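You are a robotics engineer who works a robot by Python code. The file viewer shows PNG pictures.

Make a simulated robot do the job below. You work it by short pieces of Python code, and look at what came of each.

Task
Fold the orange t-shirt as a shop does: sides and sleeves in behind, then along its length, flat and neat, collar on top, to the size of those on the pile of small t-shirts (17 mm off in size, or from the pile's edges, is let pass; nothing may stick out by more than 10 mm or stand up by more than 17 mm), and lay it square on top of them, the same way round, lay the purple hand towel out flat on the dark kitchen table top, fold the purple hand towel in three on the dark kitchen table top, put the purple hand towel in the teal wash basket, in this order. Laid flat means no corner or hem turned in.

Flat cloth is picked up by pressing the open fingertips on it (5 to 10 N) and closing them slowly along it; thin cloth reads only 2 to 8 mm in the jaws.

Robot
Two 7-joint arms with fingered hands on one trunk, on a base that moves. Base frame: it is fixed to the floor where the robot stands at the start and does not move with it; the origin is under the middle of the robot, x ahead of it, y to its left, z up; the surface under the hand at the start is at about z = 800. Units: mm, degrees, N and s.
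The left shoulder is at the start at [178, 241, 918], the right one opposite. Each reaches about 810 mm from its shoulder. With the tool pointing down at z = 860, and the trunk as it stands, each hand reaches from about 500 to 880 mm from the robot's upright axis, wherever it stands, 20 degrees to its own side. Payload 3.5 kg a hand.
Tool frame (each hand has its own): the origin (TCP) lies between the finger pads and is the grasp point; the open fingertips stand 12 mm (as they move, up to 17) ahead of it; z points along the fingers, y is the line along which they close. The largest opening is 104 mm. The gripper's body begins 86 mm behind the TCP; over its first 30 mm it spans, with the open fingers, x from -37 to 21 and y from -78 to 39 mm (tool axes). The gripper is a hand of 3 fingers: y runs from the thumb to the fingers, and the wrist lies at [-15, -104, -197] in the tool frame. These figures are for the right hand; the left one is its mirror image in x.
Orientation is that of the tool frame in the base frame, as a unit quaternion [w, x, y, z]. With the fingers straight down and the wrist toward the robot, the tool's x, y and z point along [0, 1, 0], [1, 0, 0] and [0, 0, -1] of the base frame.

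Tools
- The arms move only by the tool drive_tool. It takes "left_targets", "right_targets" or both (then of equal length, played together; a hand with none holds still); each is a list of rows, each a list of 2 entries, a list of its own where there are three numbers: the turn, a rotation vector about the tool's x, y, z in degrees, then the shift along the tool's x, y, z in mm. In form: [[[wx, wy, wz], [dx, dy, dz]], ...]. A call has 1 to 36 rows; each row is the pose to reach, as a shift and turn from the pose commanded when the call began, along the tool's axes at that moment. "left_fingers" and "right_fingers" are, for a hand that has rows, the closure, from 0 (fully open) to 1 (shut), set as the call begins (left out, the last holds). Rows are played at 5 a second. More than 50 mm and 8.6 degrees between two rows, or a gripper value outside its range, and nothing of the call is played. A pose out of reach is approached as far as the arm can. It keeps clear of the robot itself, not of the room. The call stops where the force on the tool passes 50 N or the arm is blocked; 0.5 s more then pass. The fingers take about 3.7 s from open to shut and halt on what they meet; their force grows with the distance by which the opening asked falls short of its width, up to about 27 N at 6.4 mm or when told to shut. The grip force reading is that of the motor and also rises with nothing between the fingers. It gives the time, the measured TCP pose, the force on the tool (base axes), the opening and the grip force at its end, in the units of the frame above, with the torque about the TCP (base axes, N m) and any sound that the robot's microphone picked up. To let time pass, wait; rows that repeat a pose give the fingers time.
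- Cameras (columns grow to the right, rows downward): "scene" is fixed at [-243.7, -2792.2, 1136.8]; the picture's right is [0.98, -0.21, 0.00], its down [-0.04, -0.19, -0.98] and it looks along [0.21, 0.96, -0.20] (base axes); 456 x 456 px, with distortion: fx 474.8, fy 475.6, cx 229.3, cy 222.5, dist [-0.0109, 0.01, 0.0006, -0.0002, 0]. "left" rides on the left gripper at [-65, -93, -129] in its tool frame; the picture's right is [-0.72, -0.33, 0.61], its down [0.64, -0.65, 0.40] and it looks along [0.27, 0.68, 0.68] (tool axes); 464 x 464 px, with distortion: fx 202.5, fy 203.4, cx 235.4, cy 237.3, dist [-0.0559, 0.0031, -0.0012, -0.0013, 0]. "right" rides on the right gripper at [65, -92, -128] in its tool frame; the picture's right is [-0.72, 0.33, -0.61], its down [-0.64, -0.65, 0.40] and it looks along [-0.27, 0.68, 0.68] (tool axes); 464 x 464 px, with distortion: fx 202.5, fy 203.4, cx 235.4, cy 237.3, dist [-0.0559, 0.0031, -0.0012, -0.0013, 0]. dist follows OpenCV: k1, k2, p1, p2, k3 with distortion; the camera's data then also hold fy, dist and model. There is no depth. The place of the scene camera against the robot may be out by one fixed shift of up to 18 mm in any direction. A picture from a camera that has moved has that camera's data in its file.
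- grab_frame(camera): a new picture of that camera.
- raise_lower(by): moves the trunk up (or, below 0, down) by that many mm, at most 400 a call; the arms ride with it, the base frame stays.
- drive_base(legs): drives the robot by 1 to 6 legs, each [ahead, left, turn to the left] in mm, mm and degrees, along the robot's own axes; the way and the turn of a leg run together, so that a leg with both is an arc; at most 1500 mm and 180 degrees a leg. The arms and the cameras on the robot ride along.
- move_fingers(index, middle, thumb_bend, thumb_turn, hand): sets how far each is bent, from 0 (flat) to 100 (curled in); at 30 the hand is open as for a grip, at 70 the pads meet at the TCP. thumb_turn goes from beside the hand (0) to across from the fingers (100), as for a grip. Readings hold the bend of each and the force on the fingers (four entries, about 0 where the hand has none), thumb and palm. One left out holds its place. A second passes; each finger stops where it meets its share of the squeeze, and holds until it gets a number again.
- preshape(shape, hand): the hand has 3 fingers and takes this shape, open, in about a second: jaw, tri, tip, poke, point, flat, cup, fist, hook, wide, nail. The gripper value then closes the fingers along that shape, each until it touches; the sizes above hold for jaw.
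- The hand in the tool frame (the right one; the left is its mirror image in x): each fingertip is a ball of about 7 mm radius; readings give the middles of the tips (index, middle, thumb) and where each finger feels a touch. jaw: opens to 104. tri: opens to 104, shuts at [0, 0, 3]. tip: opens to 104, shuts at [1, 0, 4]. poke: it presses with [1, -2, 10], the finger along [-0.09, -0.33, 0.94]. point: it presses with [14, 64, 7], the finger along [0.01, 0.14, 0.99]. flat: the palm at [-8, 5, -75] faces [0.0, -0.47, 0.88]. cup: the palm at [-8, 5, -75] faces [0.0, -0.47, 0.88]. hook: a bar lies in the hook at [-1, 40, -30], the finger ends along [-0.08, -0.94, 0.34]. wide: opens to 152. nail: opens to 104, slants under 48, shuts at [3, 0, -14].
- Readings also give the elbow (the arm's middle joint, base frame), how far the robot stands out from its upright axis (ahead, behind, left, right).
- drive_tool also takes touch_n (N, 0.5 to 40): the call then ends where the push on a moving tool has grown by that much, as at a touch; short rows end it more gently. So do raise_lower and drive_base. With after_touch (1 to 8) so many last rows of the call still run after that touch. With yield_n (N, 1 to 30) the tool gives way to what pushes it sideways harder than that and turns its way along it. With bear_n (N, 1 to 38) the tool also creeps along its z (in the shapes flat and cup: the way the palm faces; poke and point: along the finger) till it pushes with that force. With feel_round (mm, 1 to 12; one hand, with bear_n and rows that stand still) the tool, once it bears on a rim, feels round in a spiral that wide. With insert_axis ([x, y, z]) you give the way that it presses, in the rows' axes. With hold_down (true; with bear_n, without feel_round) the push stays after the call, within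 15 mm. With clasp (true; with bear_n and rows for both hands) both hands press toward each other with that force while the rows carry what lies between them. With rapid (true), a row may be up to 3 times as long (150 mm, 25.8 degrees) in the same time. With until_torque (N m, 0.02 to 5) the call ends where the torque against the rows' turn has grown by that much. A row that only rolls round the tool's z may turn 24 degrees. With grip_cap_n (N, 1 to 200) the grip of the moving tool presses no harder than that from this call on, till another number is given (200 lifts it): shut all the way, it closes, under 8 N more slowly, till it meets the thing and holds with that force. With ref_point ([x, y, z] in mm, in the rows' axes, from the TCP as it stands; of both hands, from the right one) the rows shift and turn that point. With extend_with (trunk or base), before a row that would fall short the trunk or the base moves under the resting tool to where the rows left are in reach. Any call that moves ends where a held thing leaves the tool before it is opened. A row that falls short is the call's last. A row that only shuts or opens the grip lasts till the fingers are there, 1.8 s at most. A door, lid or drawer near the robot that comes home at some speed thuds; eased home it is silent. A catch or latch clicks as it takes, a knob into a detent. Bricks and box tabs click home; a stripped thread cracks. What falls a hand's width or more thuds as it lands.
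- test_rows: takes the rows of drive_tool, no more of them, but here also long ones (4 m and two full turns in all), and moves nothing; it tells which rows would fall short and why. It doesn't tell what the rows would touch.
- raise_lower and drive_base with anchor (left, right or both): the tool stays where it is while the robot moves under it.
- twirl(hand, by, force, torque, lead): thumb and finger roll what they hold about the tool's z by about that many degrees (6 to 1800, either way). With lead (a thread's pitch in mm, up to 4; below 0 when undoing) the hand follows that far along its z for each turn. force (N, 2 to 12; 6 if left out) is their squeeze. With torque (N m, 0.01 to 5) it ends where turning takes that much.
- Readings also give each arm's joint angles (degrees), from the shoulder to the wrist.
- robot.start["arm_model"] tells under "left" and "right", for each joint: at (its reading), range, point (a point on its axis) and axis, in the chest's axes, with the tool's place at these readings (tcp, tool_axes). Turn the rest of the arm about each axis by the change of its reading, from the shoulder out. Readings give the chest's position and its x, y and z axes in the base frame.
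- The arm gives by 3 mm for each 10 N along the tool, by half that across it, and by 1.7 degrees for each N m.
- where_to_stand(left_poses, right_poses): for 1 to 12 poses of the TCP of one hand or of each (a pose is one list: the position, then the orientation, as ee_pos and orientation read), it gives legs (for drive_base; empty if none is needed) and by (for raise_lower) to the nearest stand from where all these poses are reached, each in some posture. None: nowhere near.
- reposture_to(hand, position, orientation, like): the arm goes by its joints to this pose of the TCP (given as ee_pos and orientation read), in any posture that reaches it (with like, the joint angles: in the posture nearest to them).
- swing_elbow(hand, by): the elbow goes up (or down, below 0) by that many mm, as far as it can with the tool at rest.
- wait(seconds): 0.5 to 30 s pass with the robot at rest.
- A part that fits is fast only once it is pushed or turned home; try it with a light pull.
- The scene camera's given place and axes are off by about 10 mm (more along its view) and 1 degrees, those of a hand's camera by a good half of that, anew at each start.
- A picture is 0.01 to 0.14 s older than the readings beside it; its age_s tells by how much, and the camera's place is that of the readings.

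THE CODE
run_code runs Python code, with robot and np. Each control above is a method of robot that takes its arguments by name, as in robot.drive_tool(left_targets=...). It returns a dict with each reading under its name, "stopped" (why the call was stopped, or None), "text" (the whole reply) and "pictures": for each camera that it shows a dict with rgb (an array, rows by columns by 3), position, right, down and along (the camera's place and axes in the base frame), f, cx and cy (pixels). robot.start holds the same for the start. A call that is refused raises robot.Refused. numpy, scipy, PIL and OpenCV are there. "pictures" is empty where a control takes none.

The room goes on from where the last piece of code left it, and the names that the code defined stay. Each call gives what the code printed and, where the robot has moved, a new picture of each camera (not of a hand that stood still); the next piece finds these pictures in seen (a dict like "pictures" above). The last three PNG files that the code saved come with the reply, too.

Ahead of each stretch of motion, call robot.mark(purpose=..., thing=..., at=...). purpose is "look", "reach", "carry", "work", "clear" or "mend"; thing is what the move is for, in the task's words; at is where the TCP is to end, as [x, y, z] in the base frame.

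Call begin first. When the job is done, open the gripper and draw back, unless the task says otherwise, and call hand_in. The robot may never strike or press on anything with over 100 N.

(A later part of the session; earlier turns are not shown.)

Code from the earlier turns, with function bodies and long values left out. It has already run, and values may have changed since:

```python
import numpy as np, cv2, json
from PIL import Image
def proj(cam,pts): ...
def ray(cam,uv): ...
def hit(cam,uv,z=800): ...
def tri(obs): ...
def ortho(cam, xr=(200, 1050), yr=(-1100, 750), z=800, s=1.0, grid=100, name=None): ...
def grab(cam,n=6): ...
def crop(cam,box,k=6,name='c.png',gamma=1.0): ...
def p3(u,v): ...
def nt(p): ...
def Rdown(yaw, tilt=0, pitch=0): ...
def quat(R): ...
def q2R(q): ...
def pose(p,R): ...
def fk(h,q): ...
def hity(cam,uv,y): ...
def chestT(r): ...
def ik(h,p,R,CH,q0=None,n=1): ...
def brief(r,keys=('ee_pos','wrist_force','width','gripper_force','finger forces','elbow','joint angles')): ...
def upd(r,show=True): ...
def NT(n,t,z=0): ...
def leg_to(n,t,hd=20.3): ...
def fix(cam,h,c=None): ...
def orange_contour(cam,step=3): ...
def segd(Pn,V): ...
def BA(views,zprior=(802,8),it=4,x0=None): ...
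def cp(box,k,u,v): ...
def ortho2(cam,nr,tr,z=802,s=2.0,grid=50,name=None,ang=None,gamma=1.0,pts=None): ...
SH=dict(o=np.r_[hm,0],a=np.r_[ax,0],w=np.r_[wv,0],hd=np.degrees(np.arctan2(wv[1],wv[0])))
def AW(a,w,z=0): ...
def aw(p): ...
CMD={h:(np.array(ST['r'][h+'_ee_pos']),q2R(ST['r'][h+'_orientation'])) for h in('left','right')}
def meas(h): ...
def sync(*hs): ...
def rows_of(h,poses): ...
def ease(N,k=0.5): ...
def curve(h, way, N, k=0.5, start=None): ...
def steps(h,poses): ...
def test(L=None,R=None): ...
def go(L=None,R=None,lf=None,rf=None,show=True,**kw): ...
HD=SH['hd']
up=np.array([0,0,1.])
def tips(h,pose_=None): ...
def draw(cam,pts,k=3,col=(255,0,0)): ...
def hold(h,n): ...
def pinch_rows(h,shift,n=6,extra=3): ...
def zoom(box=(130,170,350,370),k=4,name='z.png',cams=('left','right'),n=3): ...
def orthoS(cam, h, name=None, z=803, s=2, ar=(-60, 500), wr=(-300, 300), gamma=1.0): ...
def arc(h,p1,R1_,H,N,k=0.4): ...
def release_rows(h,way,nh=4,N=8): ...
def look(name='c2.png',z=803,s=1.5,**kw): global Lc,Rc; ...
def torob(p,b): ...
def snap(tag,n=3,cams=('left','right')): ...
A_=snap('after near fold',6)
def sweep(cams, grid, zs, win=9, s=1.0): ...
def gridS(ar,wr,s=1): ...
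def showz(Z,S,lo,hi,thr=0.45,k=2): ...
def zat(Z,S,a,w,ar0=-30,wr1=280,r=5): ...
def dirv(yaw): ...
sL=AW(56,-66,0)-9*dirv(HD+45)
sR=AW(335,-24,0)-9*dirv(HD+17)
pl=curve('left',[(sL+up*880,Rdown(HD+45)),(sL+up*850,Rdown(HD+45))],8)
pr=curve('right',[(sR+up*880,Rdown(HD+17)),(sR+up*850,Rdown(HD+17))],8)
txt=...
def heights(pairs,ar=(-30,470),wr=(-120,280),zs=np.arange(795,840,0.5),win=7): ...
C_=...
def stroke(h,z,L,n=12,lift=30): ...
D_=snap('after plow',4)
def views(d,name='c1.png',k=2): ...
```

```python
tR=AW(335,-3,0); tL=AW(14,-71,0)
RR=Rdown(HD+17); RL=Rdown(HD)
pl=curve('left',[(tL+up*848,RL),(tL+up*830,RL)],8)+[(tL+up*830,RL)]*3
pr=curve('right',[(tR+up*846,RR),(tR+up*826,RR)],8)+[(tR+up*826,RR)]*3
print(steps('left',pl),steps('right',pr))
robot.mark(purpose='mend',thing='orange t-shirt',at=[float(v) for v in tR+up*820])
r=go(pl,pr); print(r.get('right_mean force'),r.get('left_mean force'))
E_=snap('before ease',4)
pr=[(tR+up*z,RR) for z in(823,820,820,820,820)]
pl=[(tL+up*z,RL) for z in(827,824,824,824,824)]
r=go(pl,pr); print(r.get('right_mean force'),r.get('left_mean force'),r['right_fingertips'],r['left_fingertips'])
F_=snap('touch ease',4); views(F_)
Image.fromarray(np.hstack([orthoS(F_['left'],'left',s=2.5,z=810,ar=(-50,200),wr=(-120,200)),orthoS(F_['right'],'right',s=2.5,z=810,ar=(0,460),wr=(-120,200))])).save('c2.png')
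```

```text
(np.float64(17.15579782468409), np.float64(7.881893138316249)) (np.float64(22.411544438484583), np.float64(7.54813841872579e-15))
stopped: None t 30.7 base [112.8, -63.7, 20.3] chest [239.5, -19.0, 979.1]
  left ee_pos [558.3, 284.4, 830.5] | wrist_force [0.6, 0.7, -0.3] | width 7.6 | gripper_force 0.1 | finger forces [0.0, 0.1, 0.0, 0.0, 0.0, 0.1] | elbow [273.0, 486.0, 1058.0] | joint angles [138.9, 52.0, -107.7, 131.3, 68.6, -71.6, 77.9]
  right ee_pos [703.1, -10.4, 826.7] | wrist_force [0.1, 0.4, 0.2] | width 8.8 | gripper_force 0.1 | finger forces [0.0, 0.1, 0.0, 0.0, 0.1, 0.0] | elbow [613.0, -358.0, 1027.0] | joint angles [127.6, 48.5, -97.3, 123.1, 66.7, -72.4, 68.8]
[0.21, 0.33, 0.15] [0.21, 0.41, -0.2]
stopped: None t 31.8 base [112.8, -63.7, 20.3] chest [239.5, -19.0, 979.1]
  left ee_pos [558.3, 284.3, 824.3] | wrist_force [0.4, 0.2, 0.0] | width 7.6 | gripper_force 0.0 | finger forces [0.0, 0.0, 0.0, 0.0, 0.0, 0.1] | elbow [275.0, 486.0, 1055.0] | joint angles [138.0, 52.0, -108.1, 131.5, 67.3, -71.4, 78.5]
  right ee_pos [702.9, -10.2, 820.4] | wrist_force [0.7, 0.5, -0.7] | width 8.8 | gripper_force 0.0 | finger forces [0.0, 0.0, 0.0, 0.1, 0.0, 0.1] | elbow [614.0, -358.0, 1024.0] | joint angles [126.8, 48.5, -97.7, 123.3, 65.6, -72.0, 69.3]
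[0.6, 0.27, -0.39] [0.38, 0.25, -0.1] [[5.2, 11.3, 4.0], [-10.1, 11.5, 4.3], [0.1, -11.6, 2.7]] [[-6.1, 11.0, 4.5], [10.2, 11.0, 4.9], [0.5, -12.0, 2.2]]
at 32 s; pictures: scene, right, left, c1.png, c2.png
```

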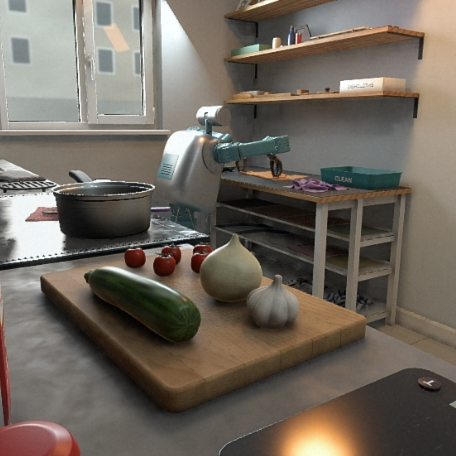

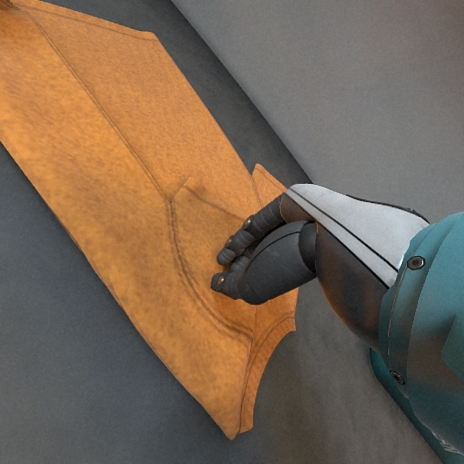

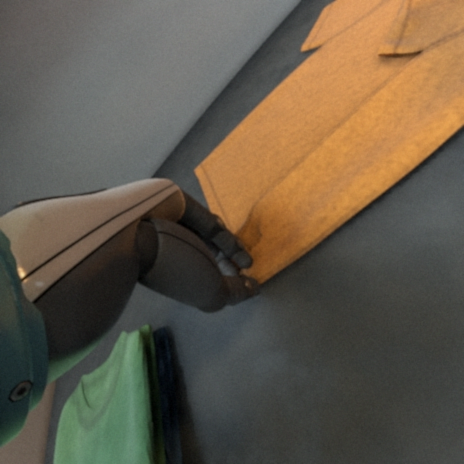

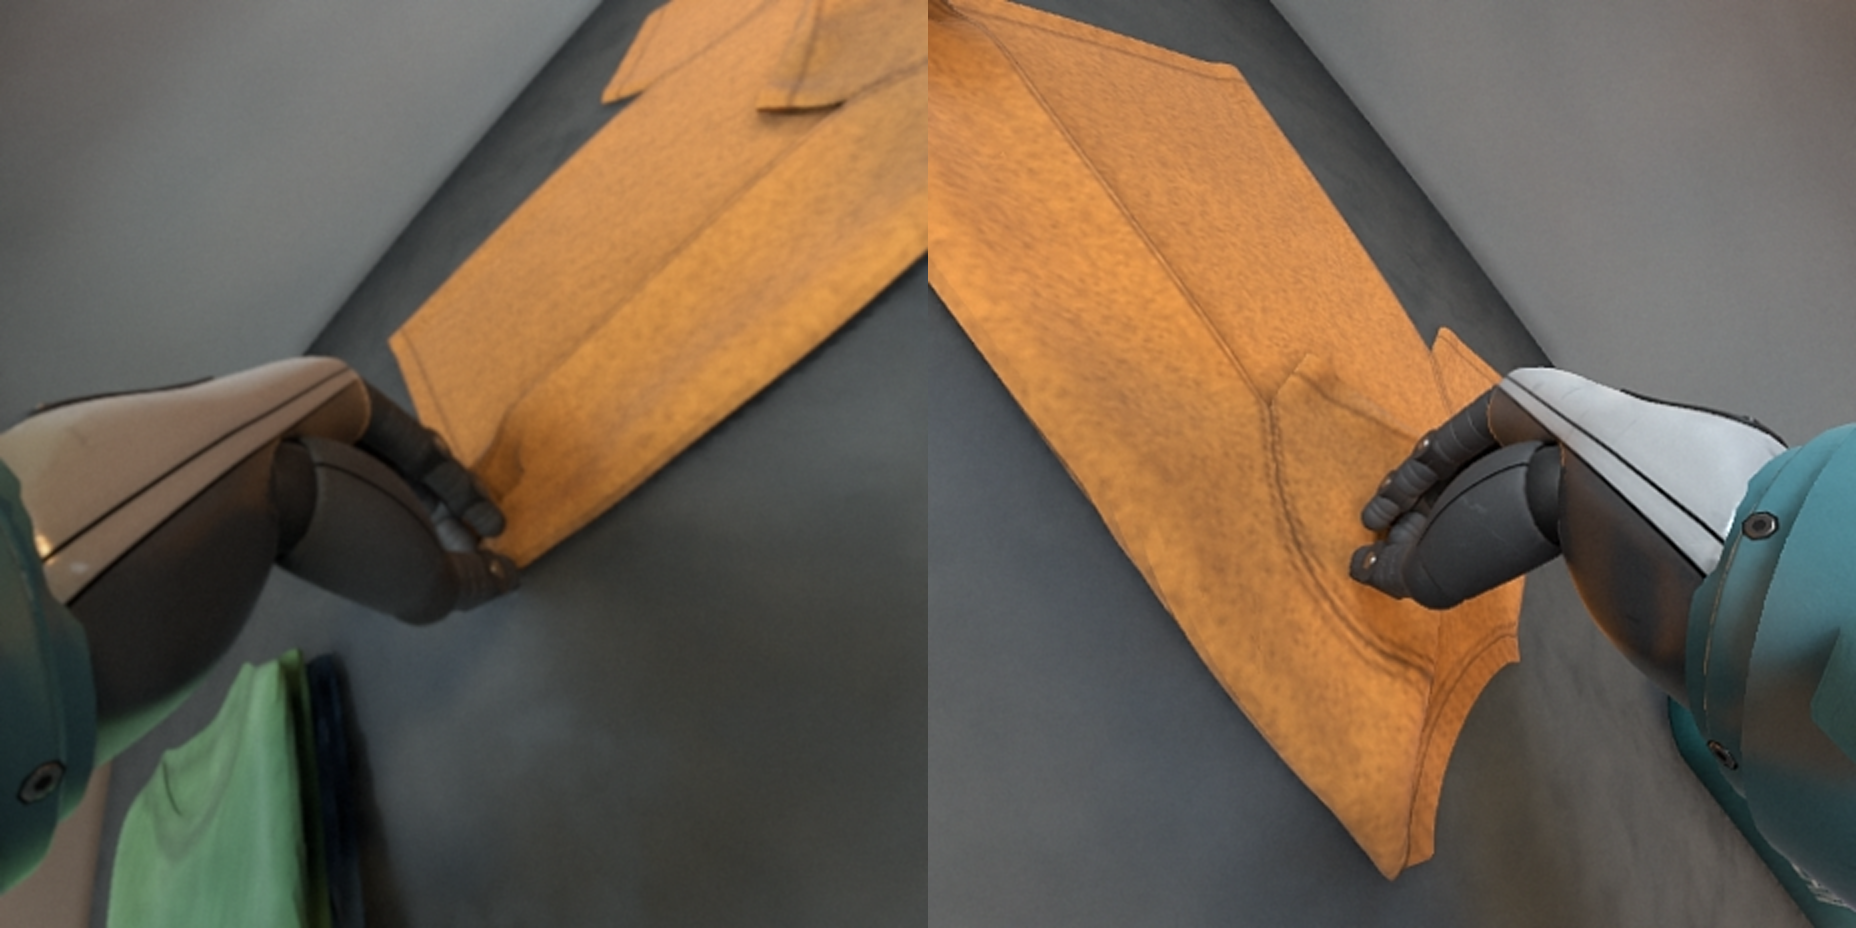

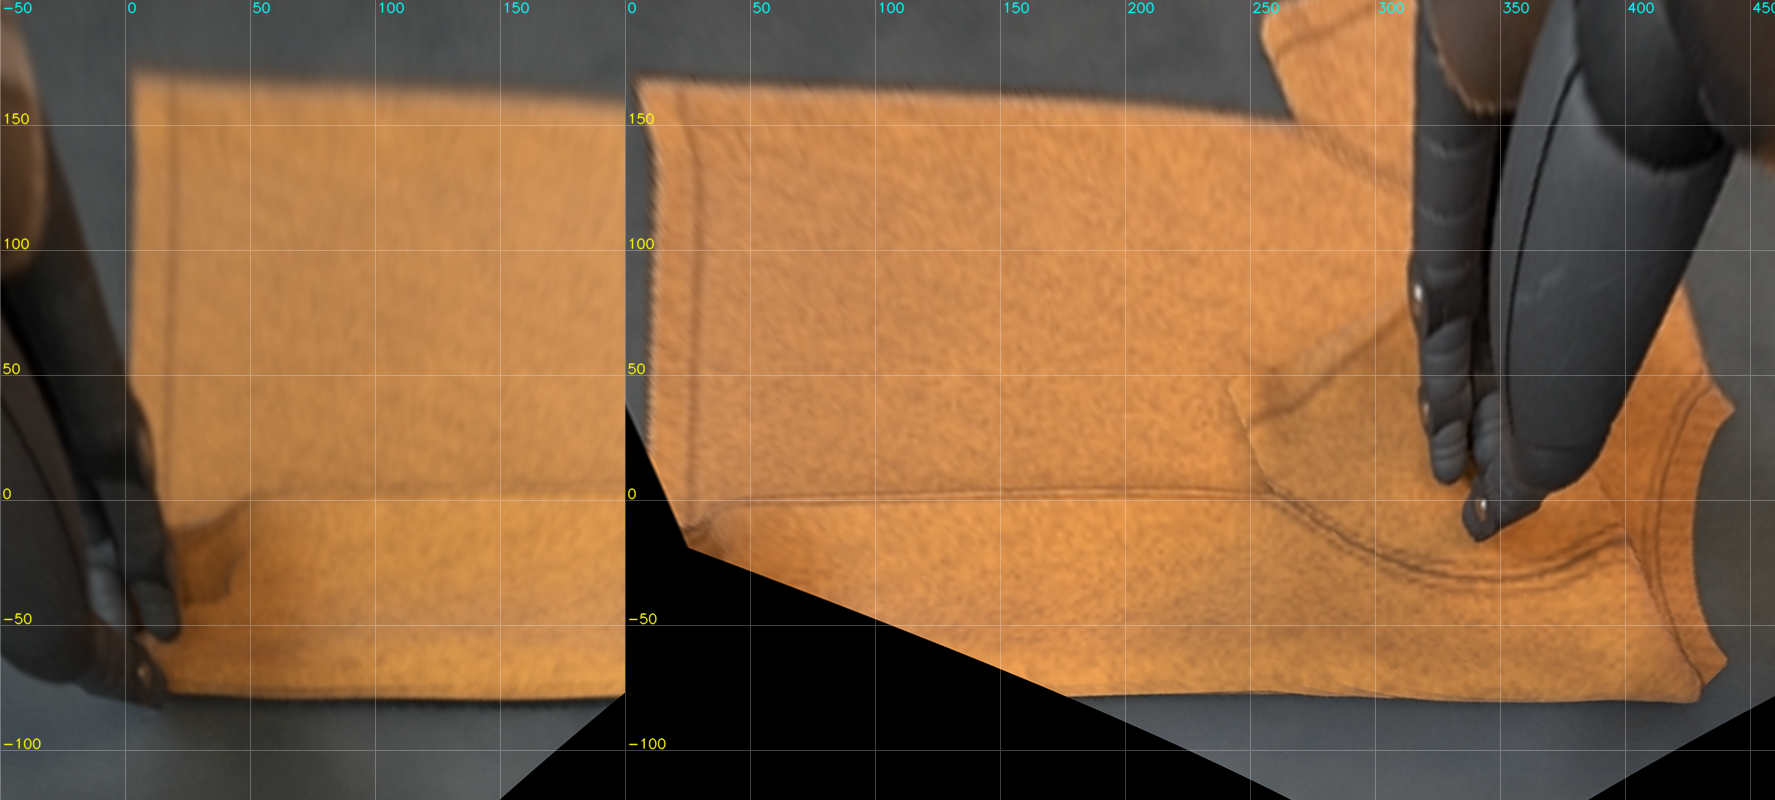

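```python
dR=AW(6,-27)-AW(0,0)
N=9
pr=[(tR+up*819.5+dR*0.45*min(1,(i+1)/5),RR) for i in range(N)]
pl=[(tL+up*823.5+SH['w']*70*(i+1)/7,RL) for i in range(7)]+[(tL+up*835+SH['w']*80,RL),(tL+up*848+SH['w']*86,RL)]
r=go(pl,pr)
G_=snap('ease1',4); views(G_)
def flow(d0,d1,h,pts,z=810,half=14):
    a0=orthoS_raw(d0[h],h,z);a1=orthoS_raw(d1[h],h,z);out=[]
    for a,w in pts:
        c=int(a+60);r_=int(300-w);T=a0[r_-half:r_+half,c-half:c+half];m=35
        W=a1[r_-half-m:r_+half+m,c-half-m:c+half+m];s=cv2.matchTemplate(W,T,cv2.TM_CCOEFF_NORMED);_,mx,_,loc=cv2.minMaxLoc(s)
        out.append(((a,w),(loc[0]-m,m-loc[1]),round(mx,2)))
    return out
def orthoS_raw(cam,h,z):
    uv=np.nan_to_num(proj(fix(cam,h),gridS((-60,520),(-300,300))+up*z),nan=-10).astype(np.float32)
    g=np.log(cv2.remap(cam['rgb'],uv[...,0],uv[...,1],cv2.INTER_CUBIC,borderValue=0)[...,:2].mean(2).astype(np.float32)+5)
    return np.tanh((cv2.GaussianBlur(g,(0,0),.8)-cv2.GaussianBlur(g,(0,0),4))/0.03)
print(flow(F_,G_,'right',[(300,-10),(290,40),(340,-45),(390,-45),(230,-30),(150,-30)]))
print(flow(F_,G_,'right',[(425,-40),(425,20),(220,60),(270,120),(100,80)],z=805))
Image.fromarray(np.hstack([orthoS(G_['left'],'left',s=2.5,z=810,ar=(-50,200),wr=(-120,200)),orthoS(G_['right'],'right',s=2.5,z=810,ar=(0,460),wr=(-120,200))])).save('c2.png')
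```

```text
stopped: None t 34.3 base [112.8, -63.7, 20.3] chest [239.7, -18.7, 978.5]
  left ee_pos [642.1, 305.4, 848.7] | wrist_force [0.2, 0.1, -0.5] | width 7.6 | gripper_force 0.2 | finger forces [0.0, 0.1, 0.1, 0.0, 0.0, 0.0] | elbow [315.0, 463.0, 1066.0] | joint angles [137.5, 42.9, -107.7, 109.9, 74.0, -66.0, 66.0]
  right ee_pos [692.5, -15.9, 819.6] | wrist_force [0.3, 0.6, -0.3] | width 8.8 | gripper_force 0.1 | finger forces [0.0, 0.0, 0.1, 0.1, 0.0, 0.0] | elbow [612.0, -363.0, 1023.0] | joint angles [126.9, 49.7, -97.4, 126.2, 65.4, -73.0, 70.7]
[((300, -10), (0, 0), 0.93), ((290, 40), (0, 0), 0.92), ((340, -45), (0, 0), 0.81), ((390, -45), (0, 0), 0.76), ((230, -30), (0, 0), 0.92), ((150, -30), (2, 2), 0.86)]
[((425, -40), (0, 0), 0.97), ((425, 20), (0, 0), 0.95), ((220, 60), (0, 0), 0.95), ((270, 120), (0, 0), 0.92), ((100, 80), (0, 0), 0.93)]
at 34 s; pictures: scene, right, left, c1.png, c2.png
```

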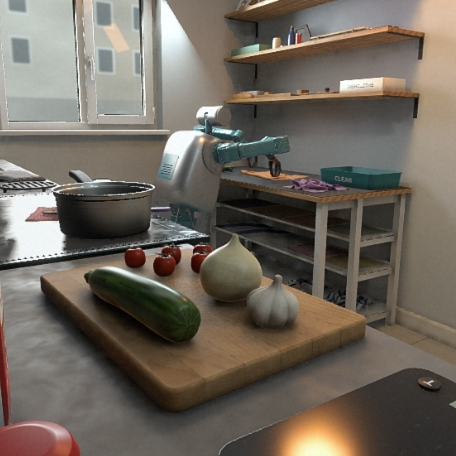

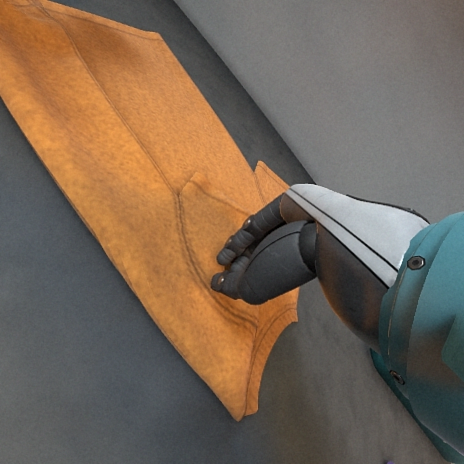

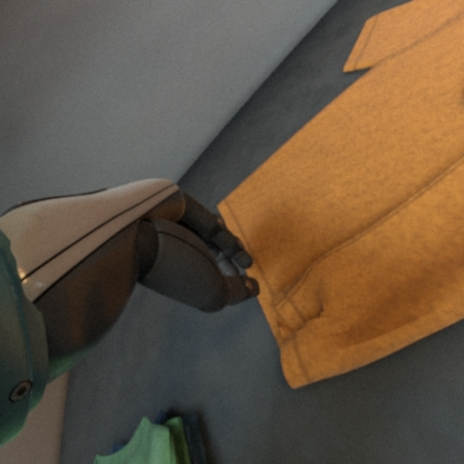

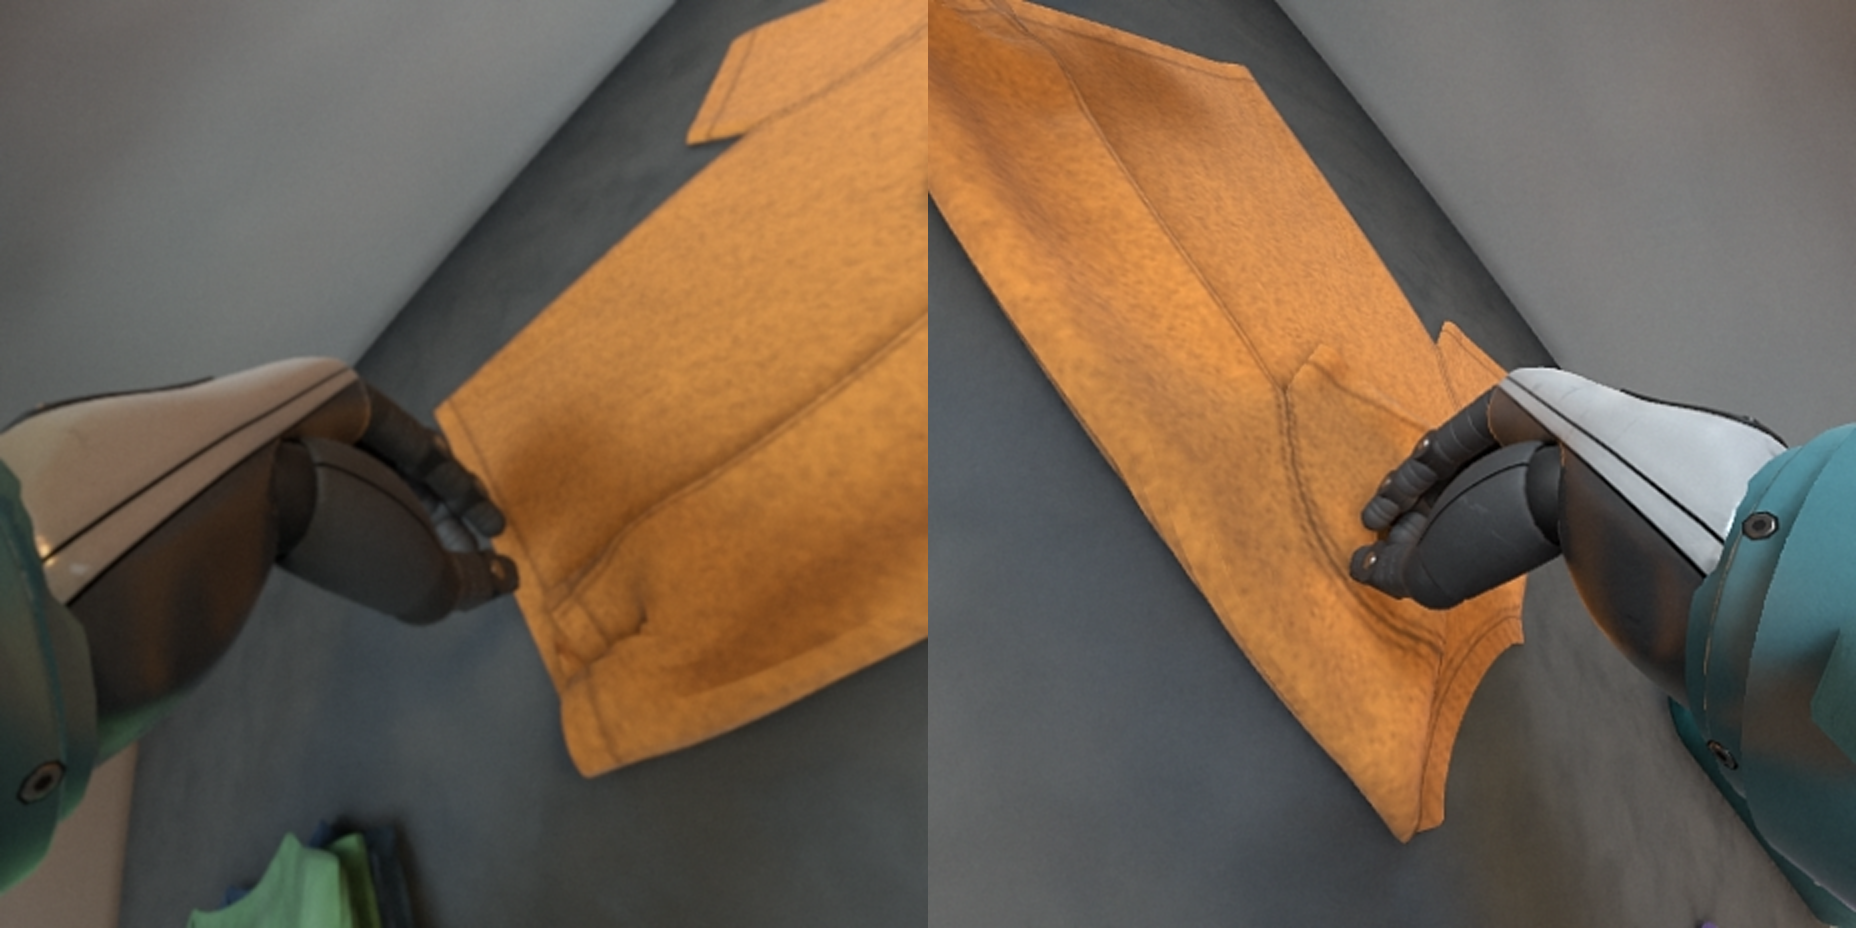

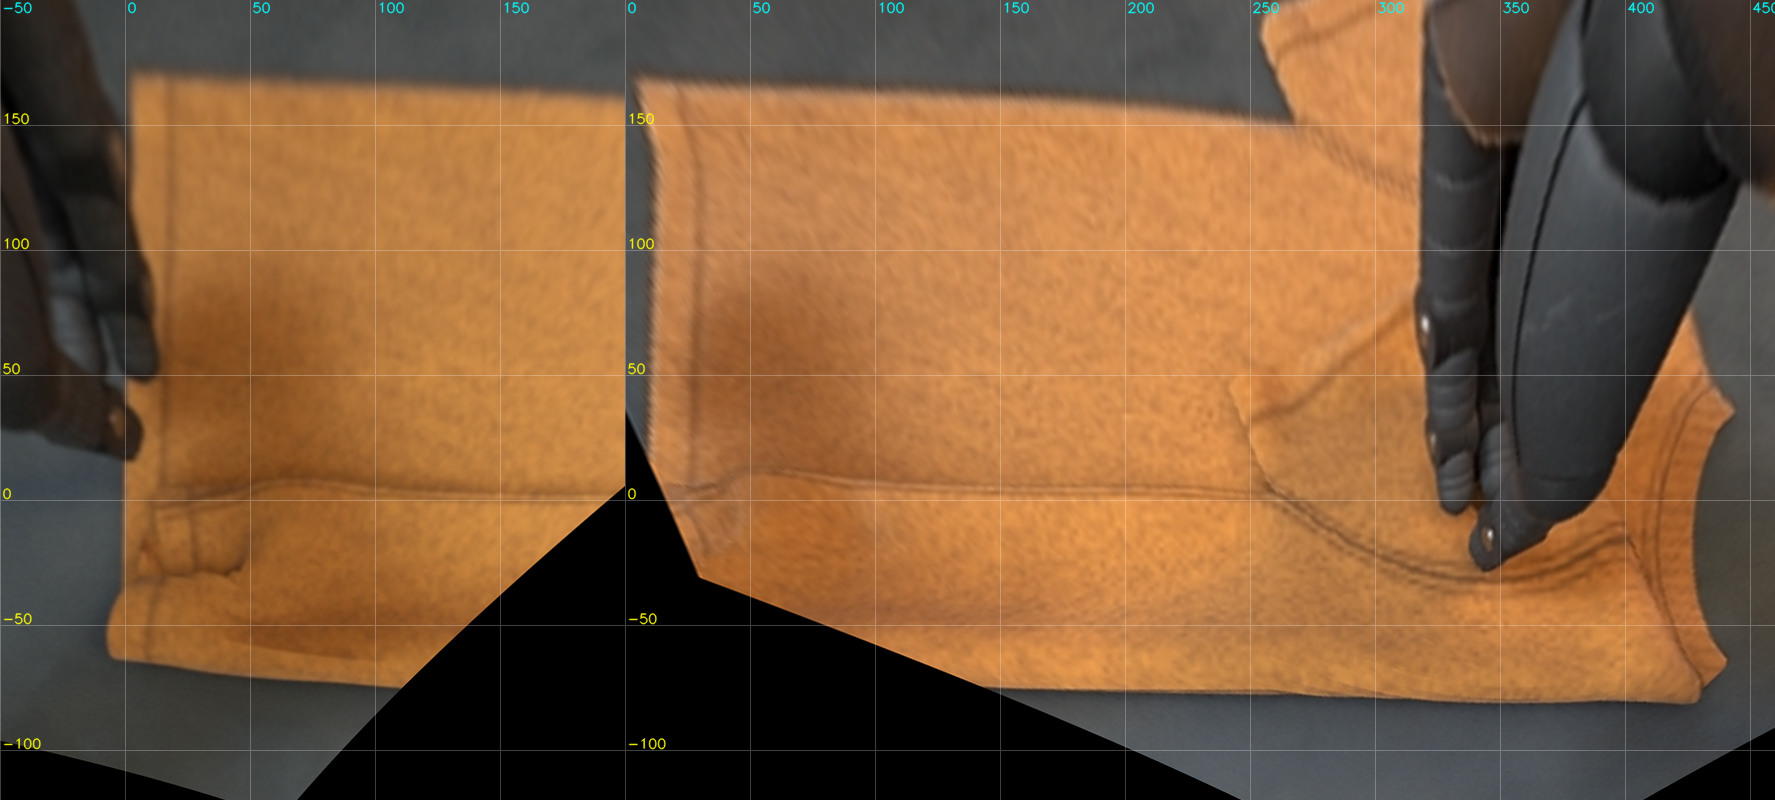

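```python
pR0=np.r_[CMD['right'][0][:2],0]; tL=AW(62,-14,0)
pr=[(pR0+up*817,RR),(pR0+up*816.5,RR)]+[(pR0+up*816.5+dR*0.45*min(1,(i+1)/5),RR) for i in range(6)]
pl=curve('left',[(tL+up*846,RL),(tL+up*830,RL)],8)
robot.mark(purpose='mend',thing='orange t-shirt',at=[float(v) for v in pr[-1][0]])
r=go(pl,pr)
H_=snap('ease2',4); views(H_)
print(flow(G_,H_,'right',[(300,-10),(290,40),(310,-50),(390,-45),(230,-30),(150,-30)]))
print(flow(G_,H_,'right',[(425,-40),(425,20),(220,60),(270,120),(100,80)],z=805))
def both(d,z=810,wr=(-120,200),arl=(-50,200),arr=(0,460),s=2.5): Image.fromarray(np.hstack([orthoS(d['left'],'left',s=s,z=z,ar=arl,wr=wr),orthoS(d['right'],'right',s=s,z=z,ar=arr,wr=wr)])).save('c2.png')
both(H_)
```

```text
stopped: None t 36.4 base [112.8, -63.7, 20.3] chest [239.1, -19.1, 979.6]
  left ee_pos [625.5, 251.8, 830.0] | wrist_force [0.7, 0.8, 0.3] | width 7.6 | gripper_force 0.1 | finger forces [0.0, 0.1, 0.0, 0.0, 0.1, 0.1] | elbow [337.0, 448.0, 1070.0] | joint angles [136.4, 37.8, -107.8, 116.8, 69.5, -68.7, 78.6]
  right ee_pos [681.1, -21.5, 817.0] | wrist_force [0.5, 0.2, 0.1] | width 5.6 | gripper_force 2.4 | finger forces [0.1, 0.0, 0.1, 0.1, 0.1, 0.1] | elbow [609.0, -369.0, 1022.0] | joint angles [126.5, 50.8, -97.4, 129.0, 64.5, -73.8, 72.4]
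[((300, -10), (1, -4), 0.72), ((290, 40), (4, -5), 0.88), ((310, -50), (0, -4), 0.76), ((390, -45), (1, -1), 0.73), ((230, -30), (0, -2), 0.87), ((150, -30), (0, -1), 0.9)]
[((425, -40), (0, 0), 0.96), ((425, 20), (0, 0), 0.96), ((220, 60), (0, 0), 0.91), ((270, 120), (0, 0), 0.92), ((100, 80), (0, 0), 0.93)]
at 37 s; pictures: scene, right, left, c1.png, c2.png
```

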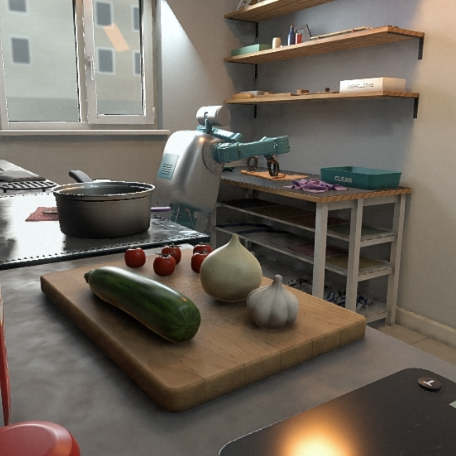

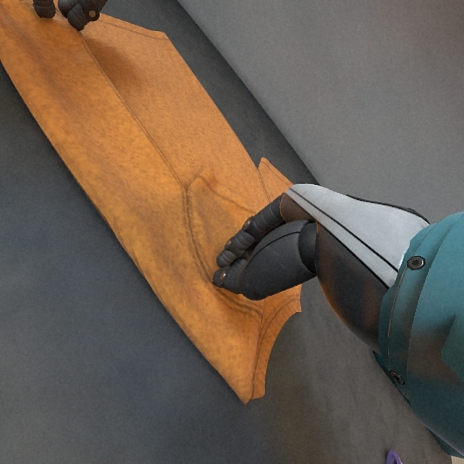

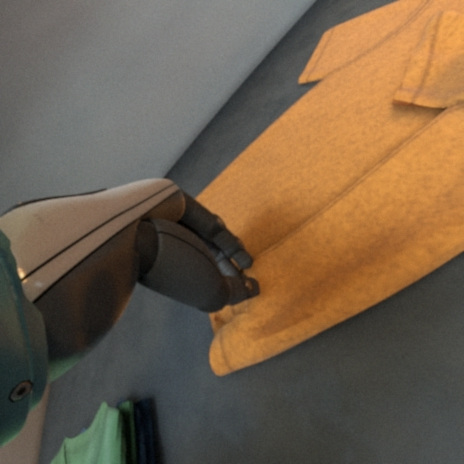

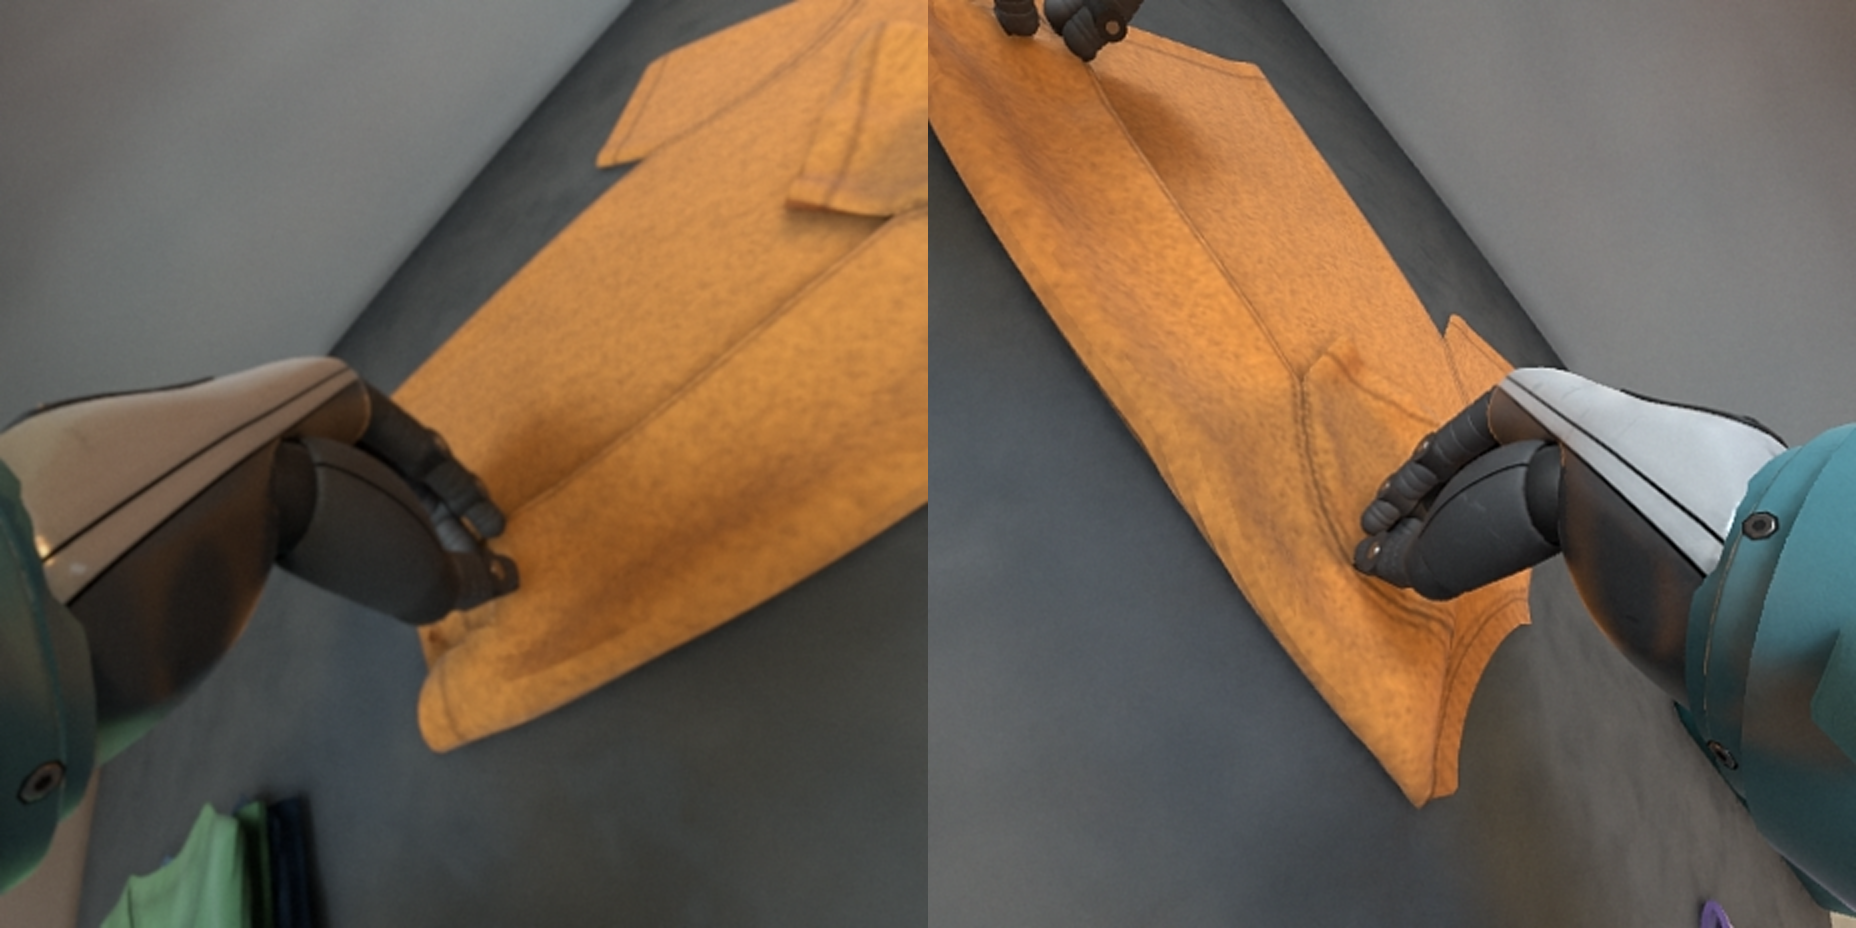

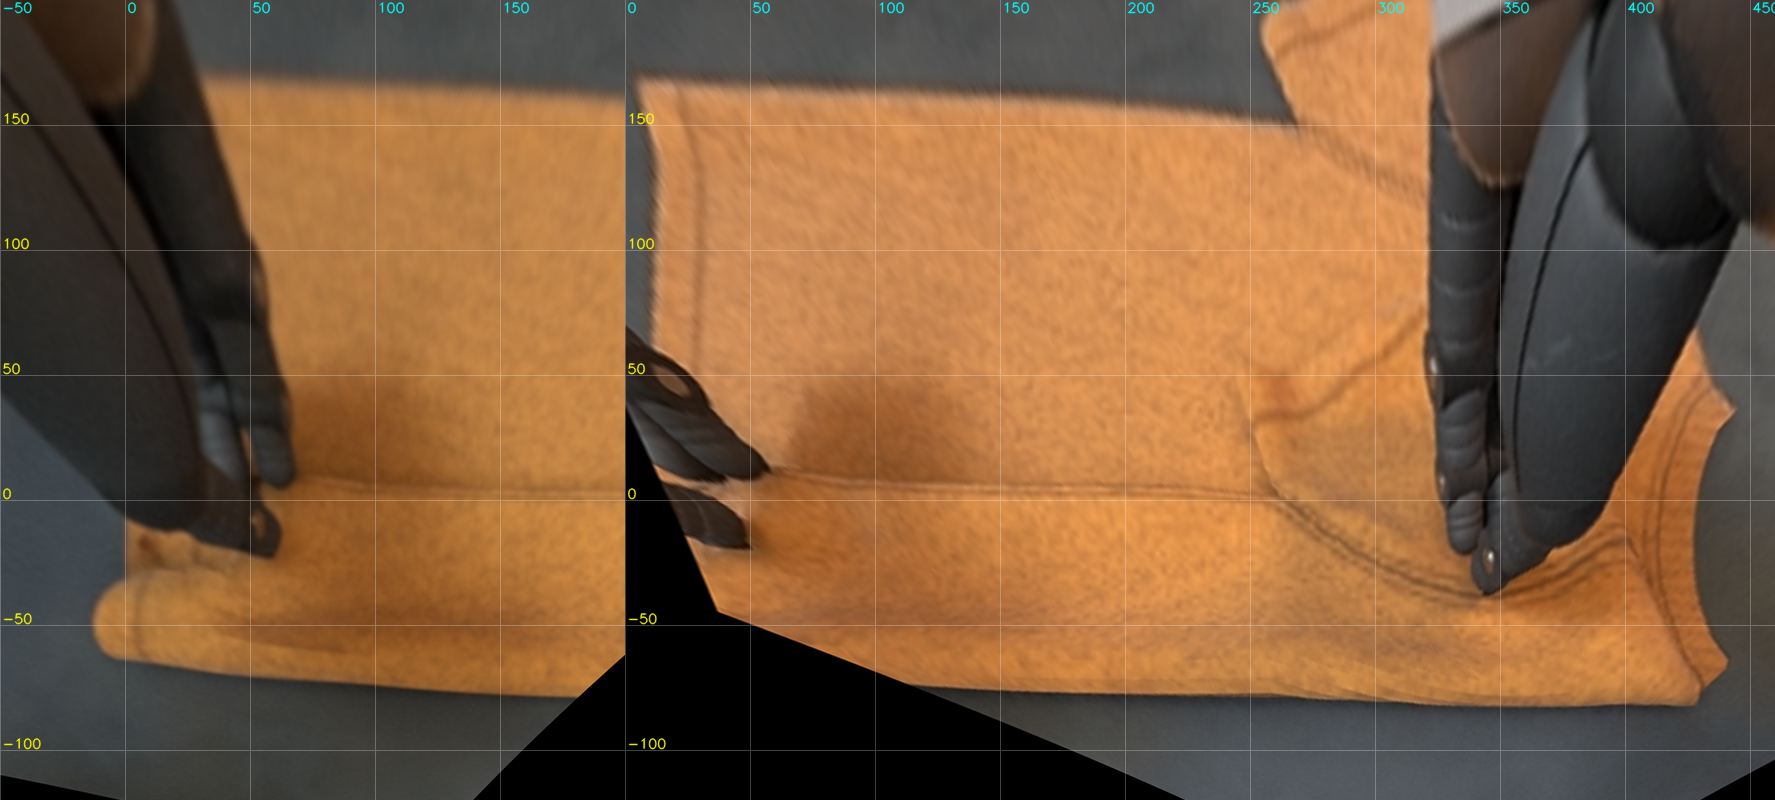

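```python
pR0=np.r_[CMD['right'][0][:2],0]; pL0=np.r_[CMD['left'][0][:2],0]
dL=AW(-1,-24)-AW(0,0); dR2=AW(4,-23)-AW(0,0)
N=8
pr=[(pR0+up*816.3,RR)]*3+[(pR0+up*816.3+dR2*(i+1)/N,RR) for i in range(N)]
pl=[(pL0+up*z,RL) for z in(823,818.5,817)]+[(pL0+up*817+dL*(i+1)/N,RL) for i in range(N)]
robot.mark(purpose='mend',thing='orange t-shirt',at=[float(v) for v in pr[-1][0]])
r=go(pl,pr)
I_=snap('ease3',4); views(I_)
print(flow(H_,I_,'right',[(300,-10),(290,40),(300,-50),(390,-45),(230,-30),(150,-30)]))
print(flow(H_,I_,'right',[(425,-40),(425,20),(220,60),(270,120),(100,80)],z=805))
both(I_)
```

```text
stopped: None t 39.4 base [112.8, -63.7, 20.3] chest [239.4, -19.0, 979.1]
  left ee_pos [602.3, 246.9, 817.7] | wrist_force [0.3, 0.1, 0.3] | width 8.4 | gripper_force 0.1 | finger forces [0.0, 0.0, 0.0, 0.1, 0.0, 0.1] | elbow [330.0, 455.0, 1063.0] | joint angles [135.6, 39.9, -107.9, 122.9, 66.6, -70.4, 83.0]
  right ee_pos [659.6, -30.9, 817.3] | wrist_force [1.0, -0.1, 0.0] | width 4.0 | gripper_force 0.4 | finger forces [0.0, 0.0, 0.1, 0.0, 0.1, 0.1] | elbow [604.0, -377.0, 1026.0] | joint angles [128.4, 52.5, -98.3, 134.4, 64.5, -75.1, 75.8]
[((300, -10), (2, -17), 0.64), ((290, 40), (5, -19), 0.91), ((300, -50), (-17, -4), 0.42), ((390, -45), (0, -20), 0.78), ((230, -30), (2, -15), 0.89), ((150, -30), (0, -13), 0.86)]
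[((425, -40), (0, 0), 0.81), ((425, 20), (-20, -28), 0.61), ((220, 60), (0, 0), 0.91), ((270, 120), (0, 0), 0.87), ((100, 80), (0, 0), 0.89)]
at 39 s; pictures: scene, right, left, c1.png, c2.png
```

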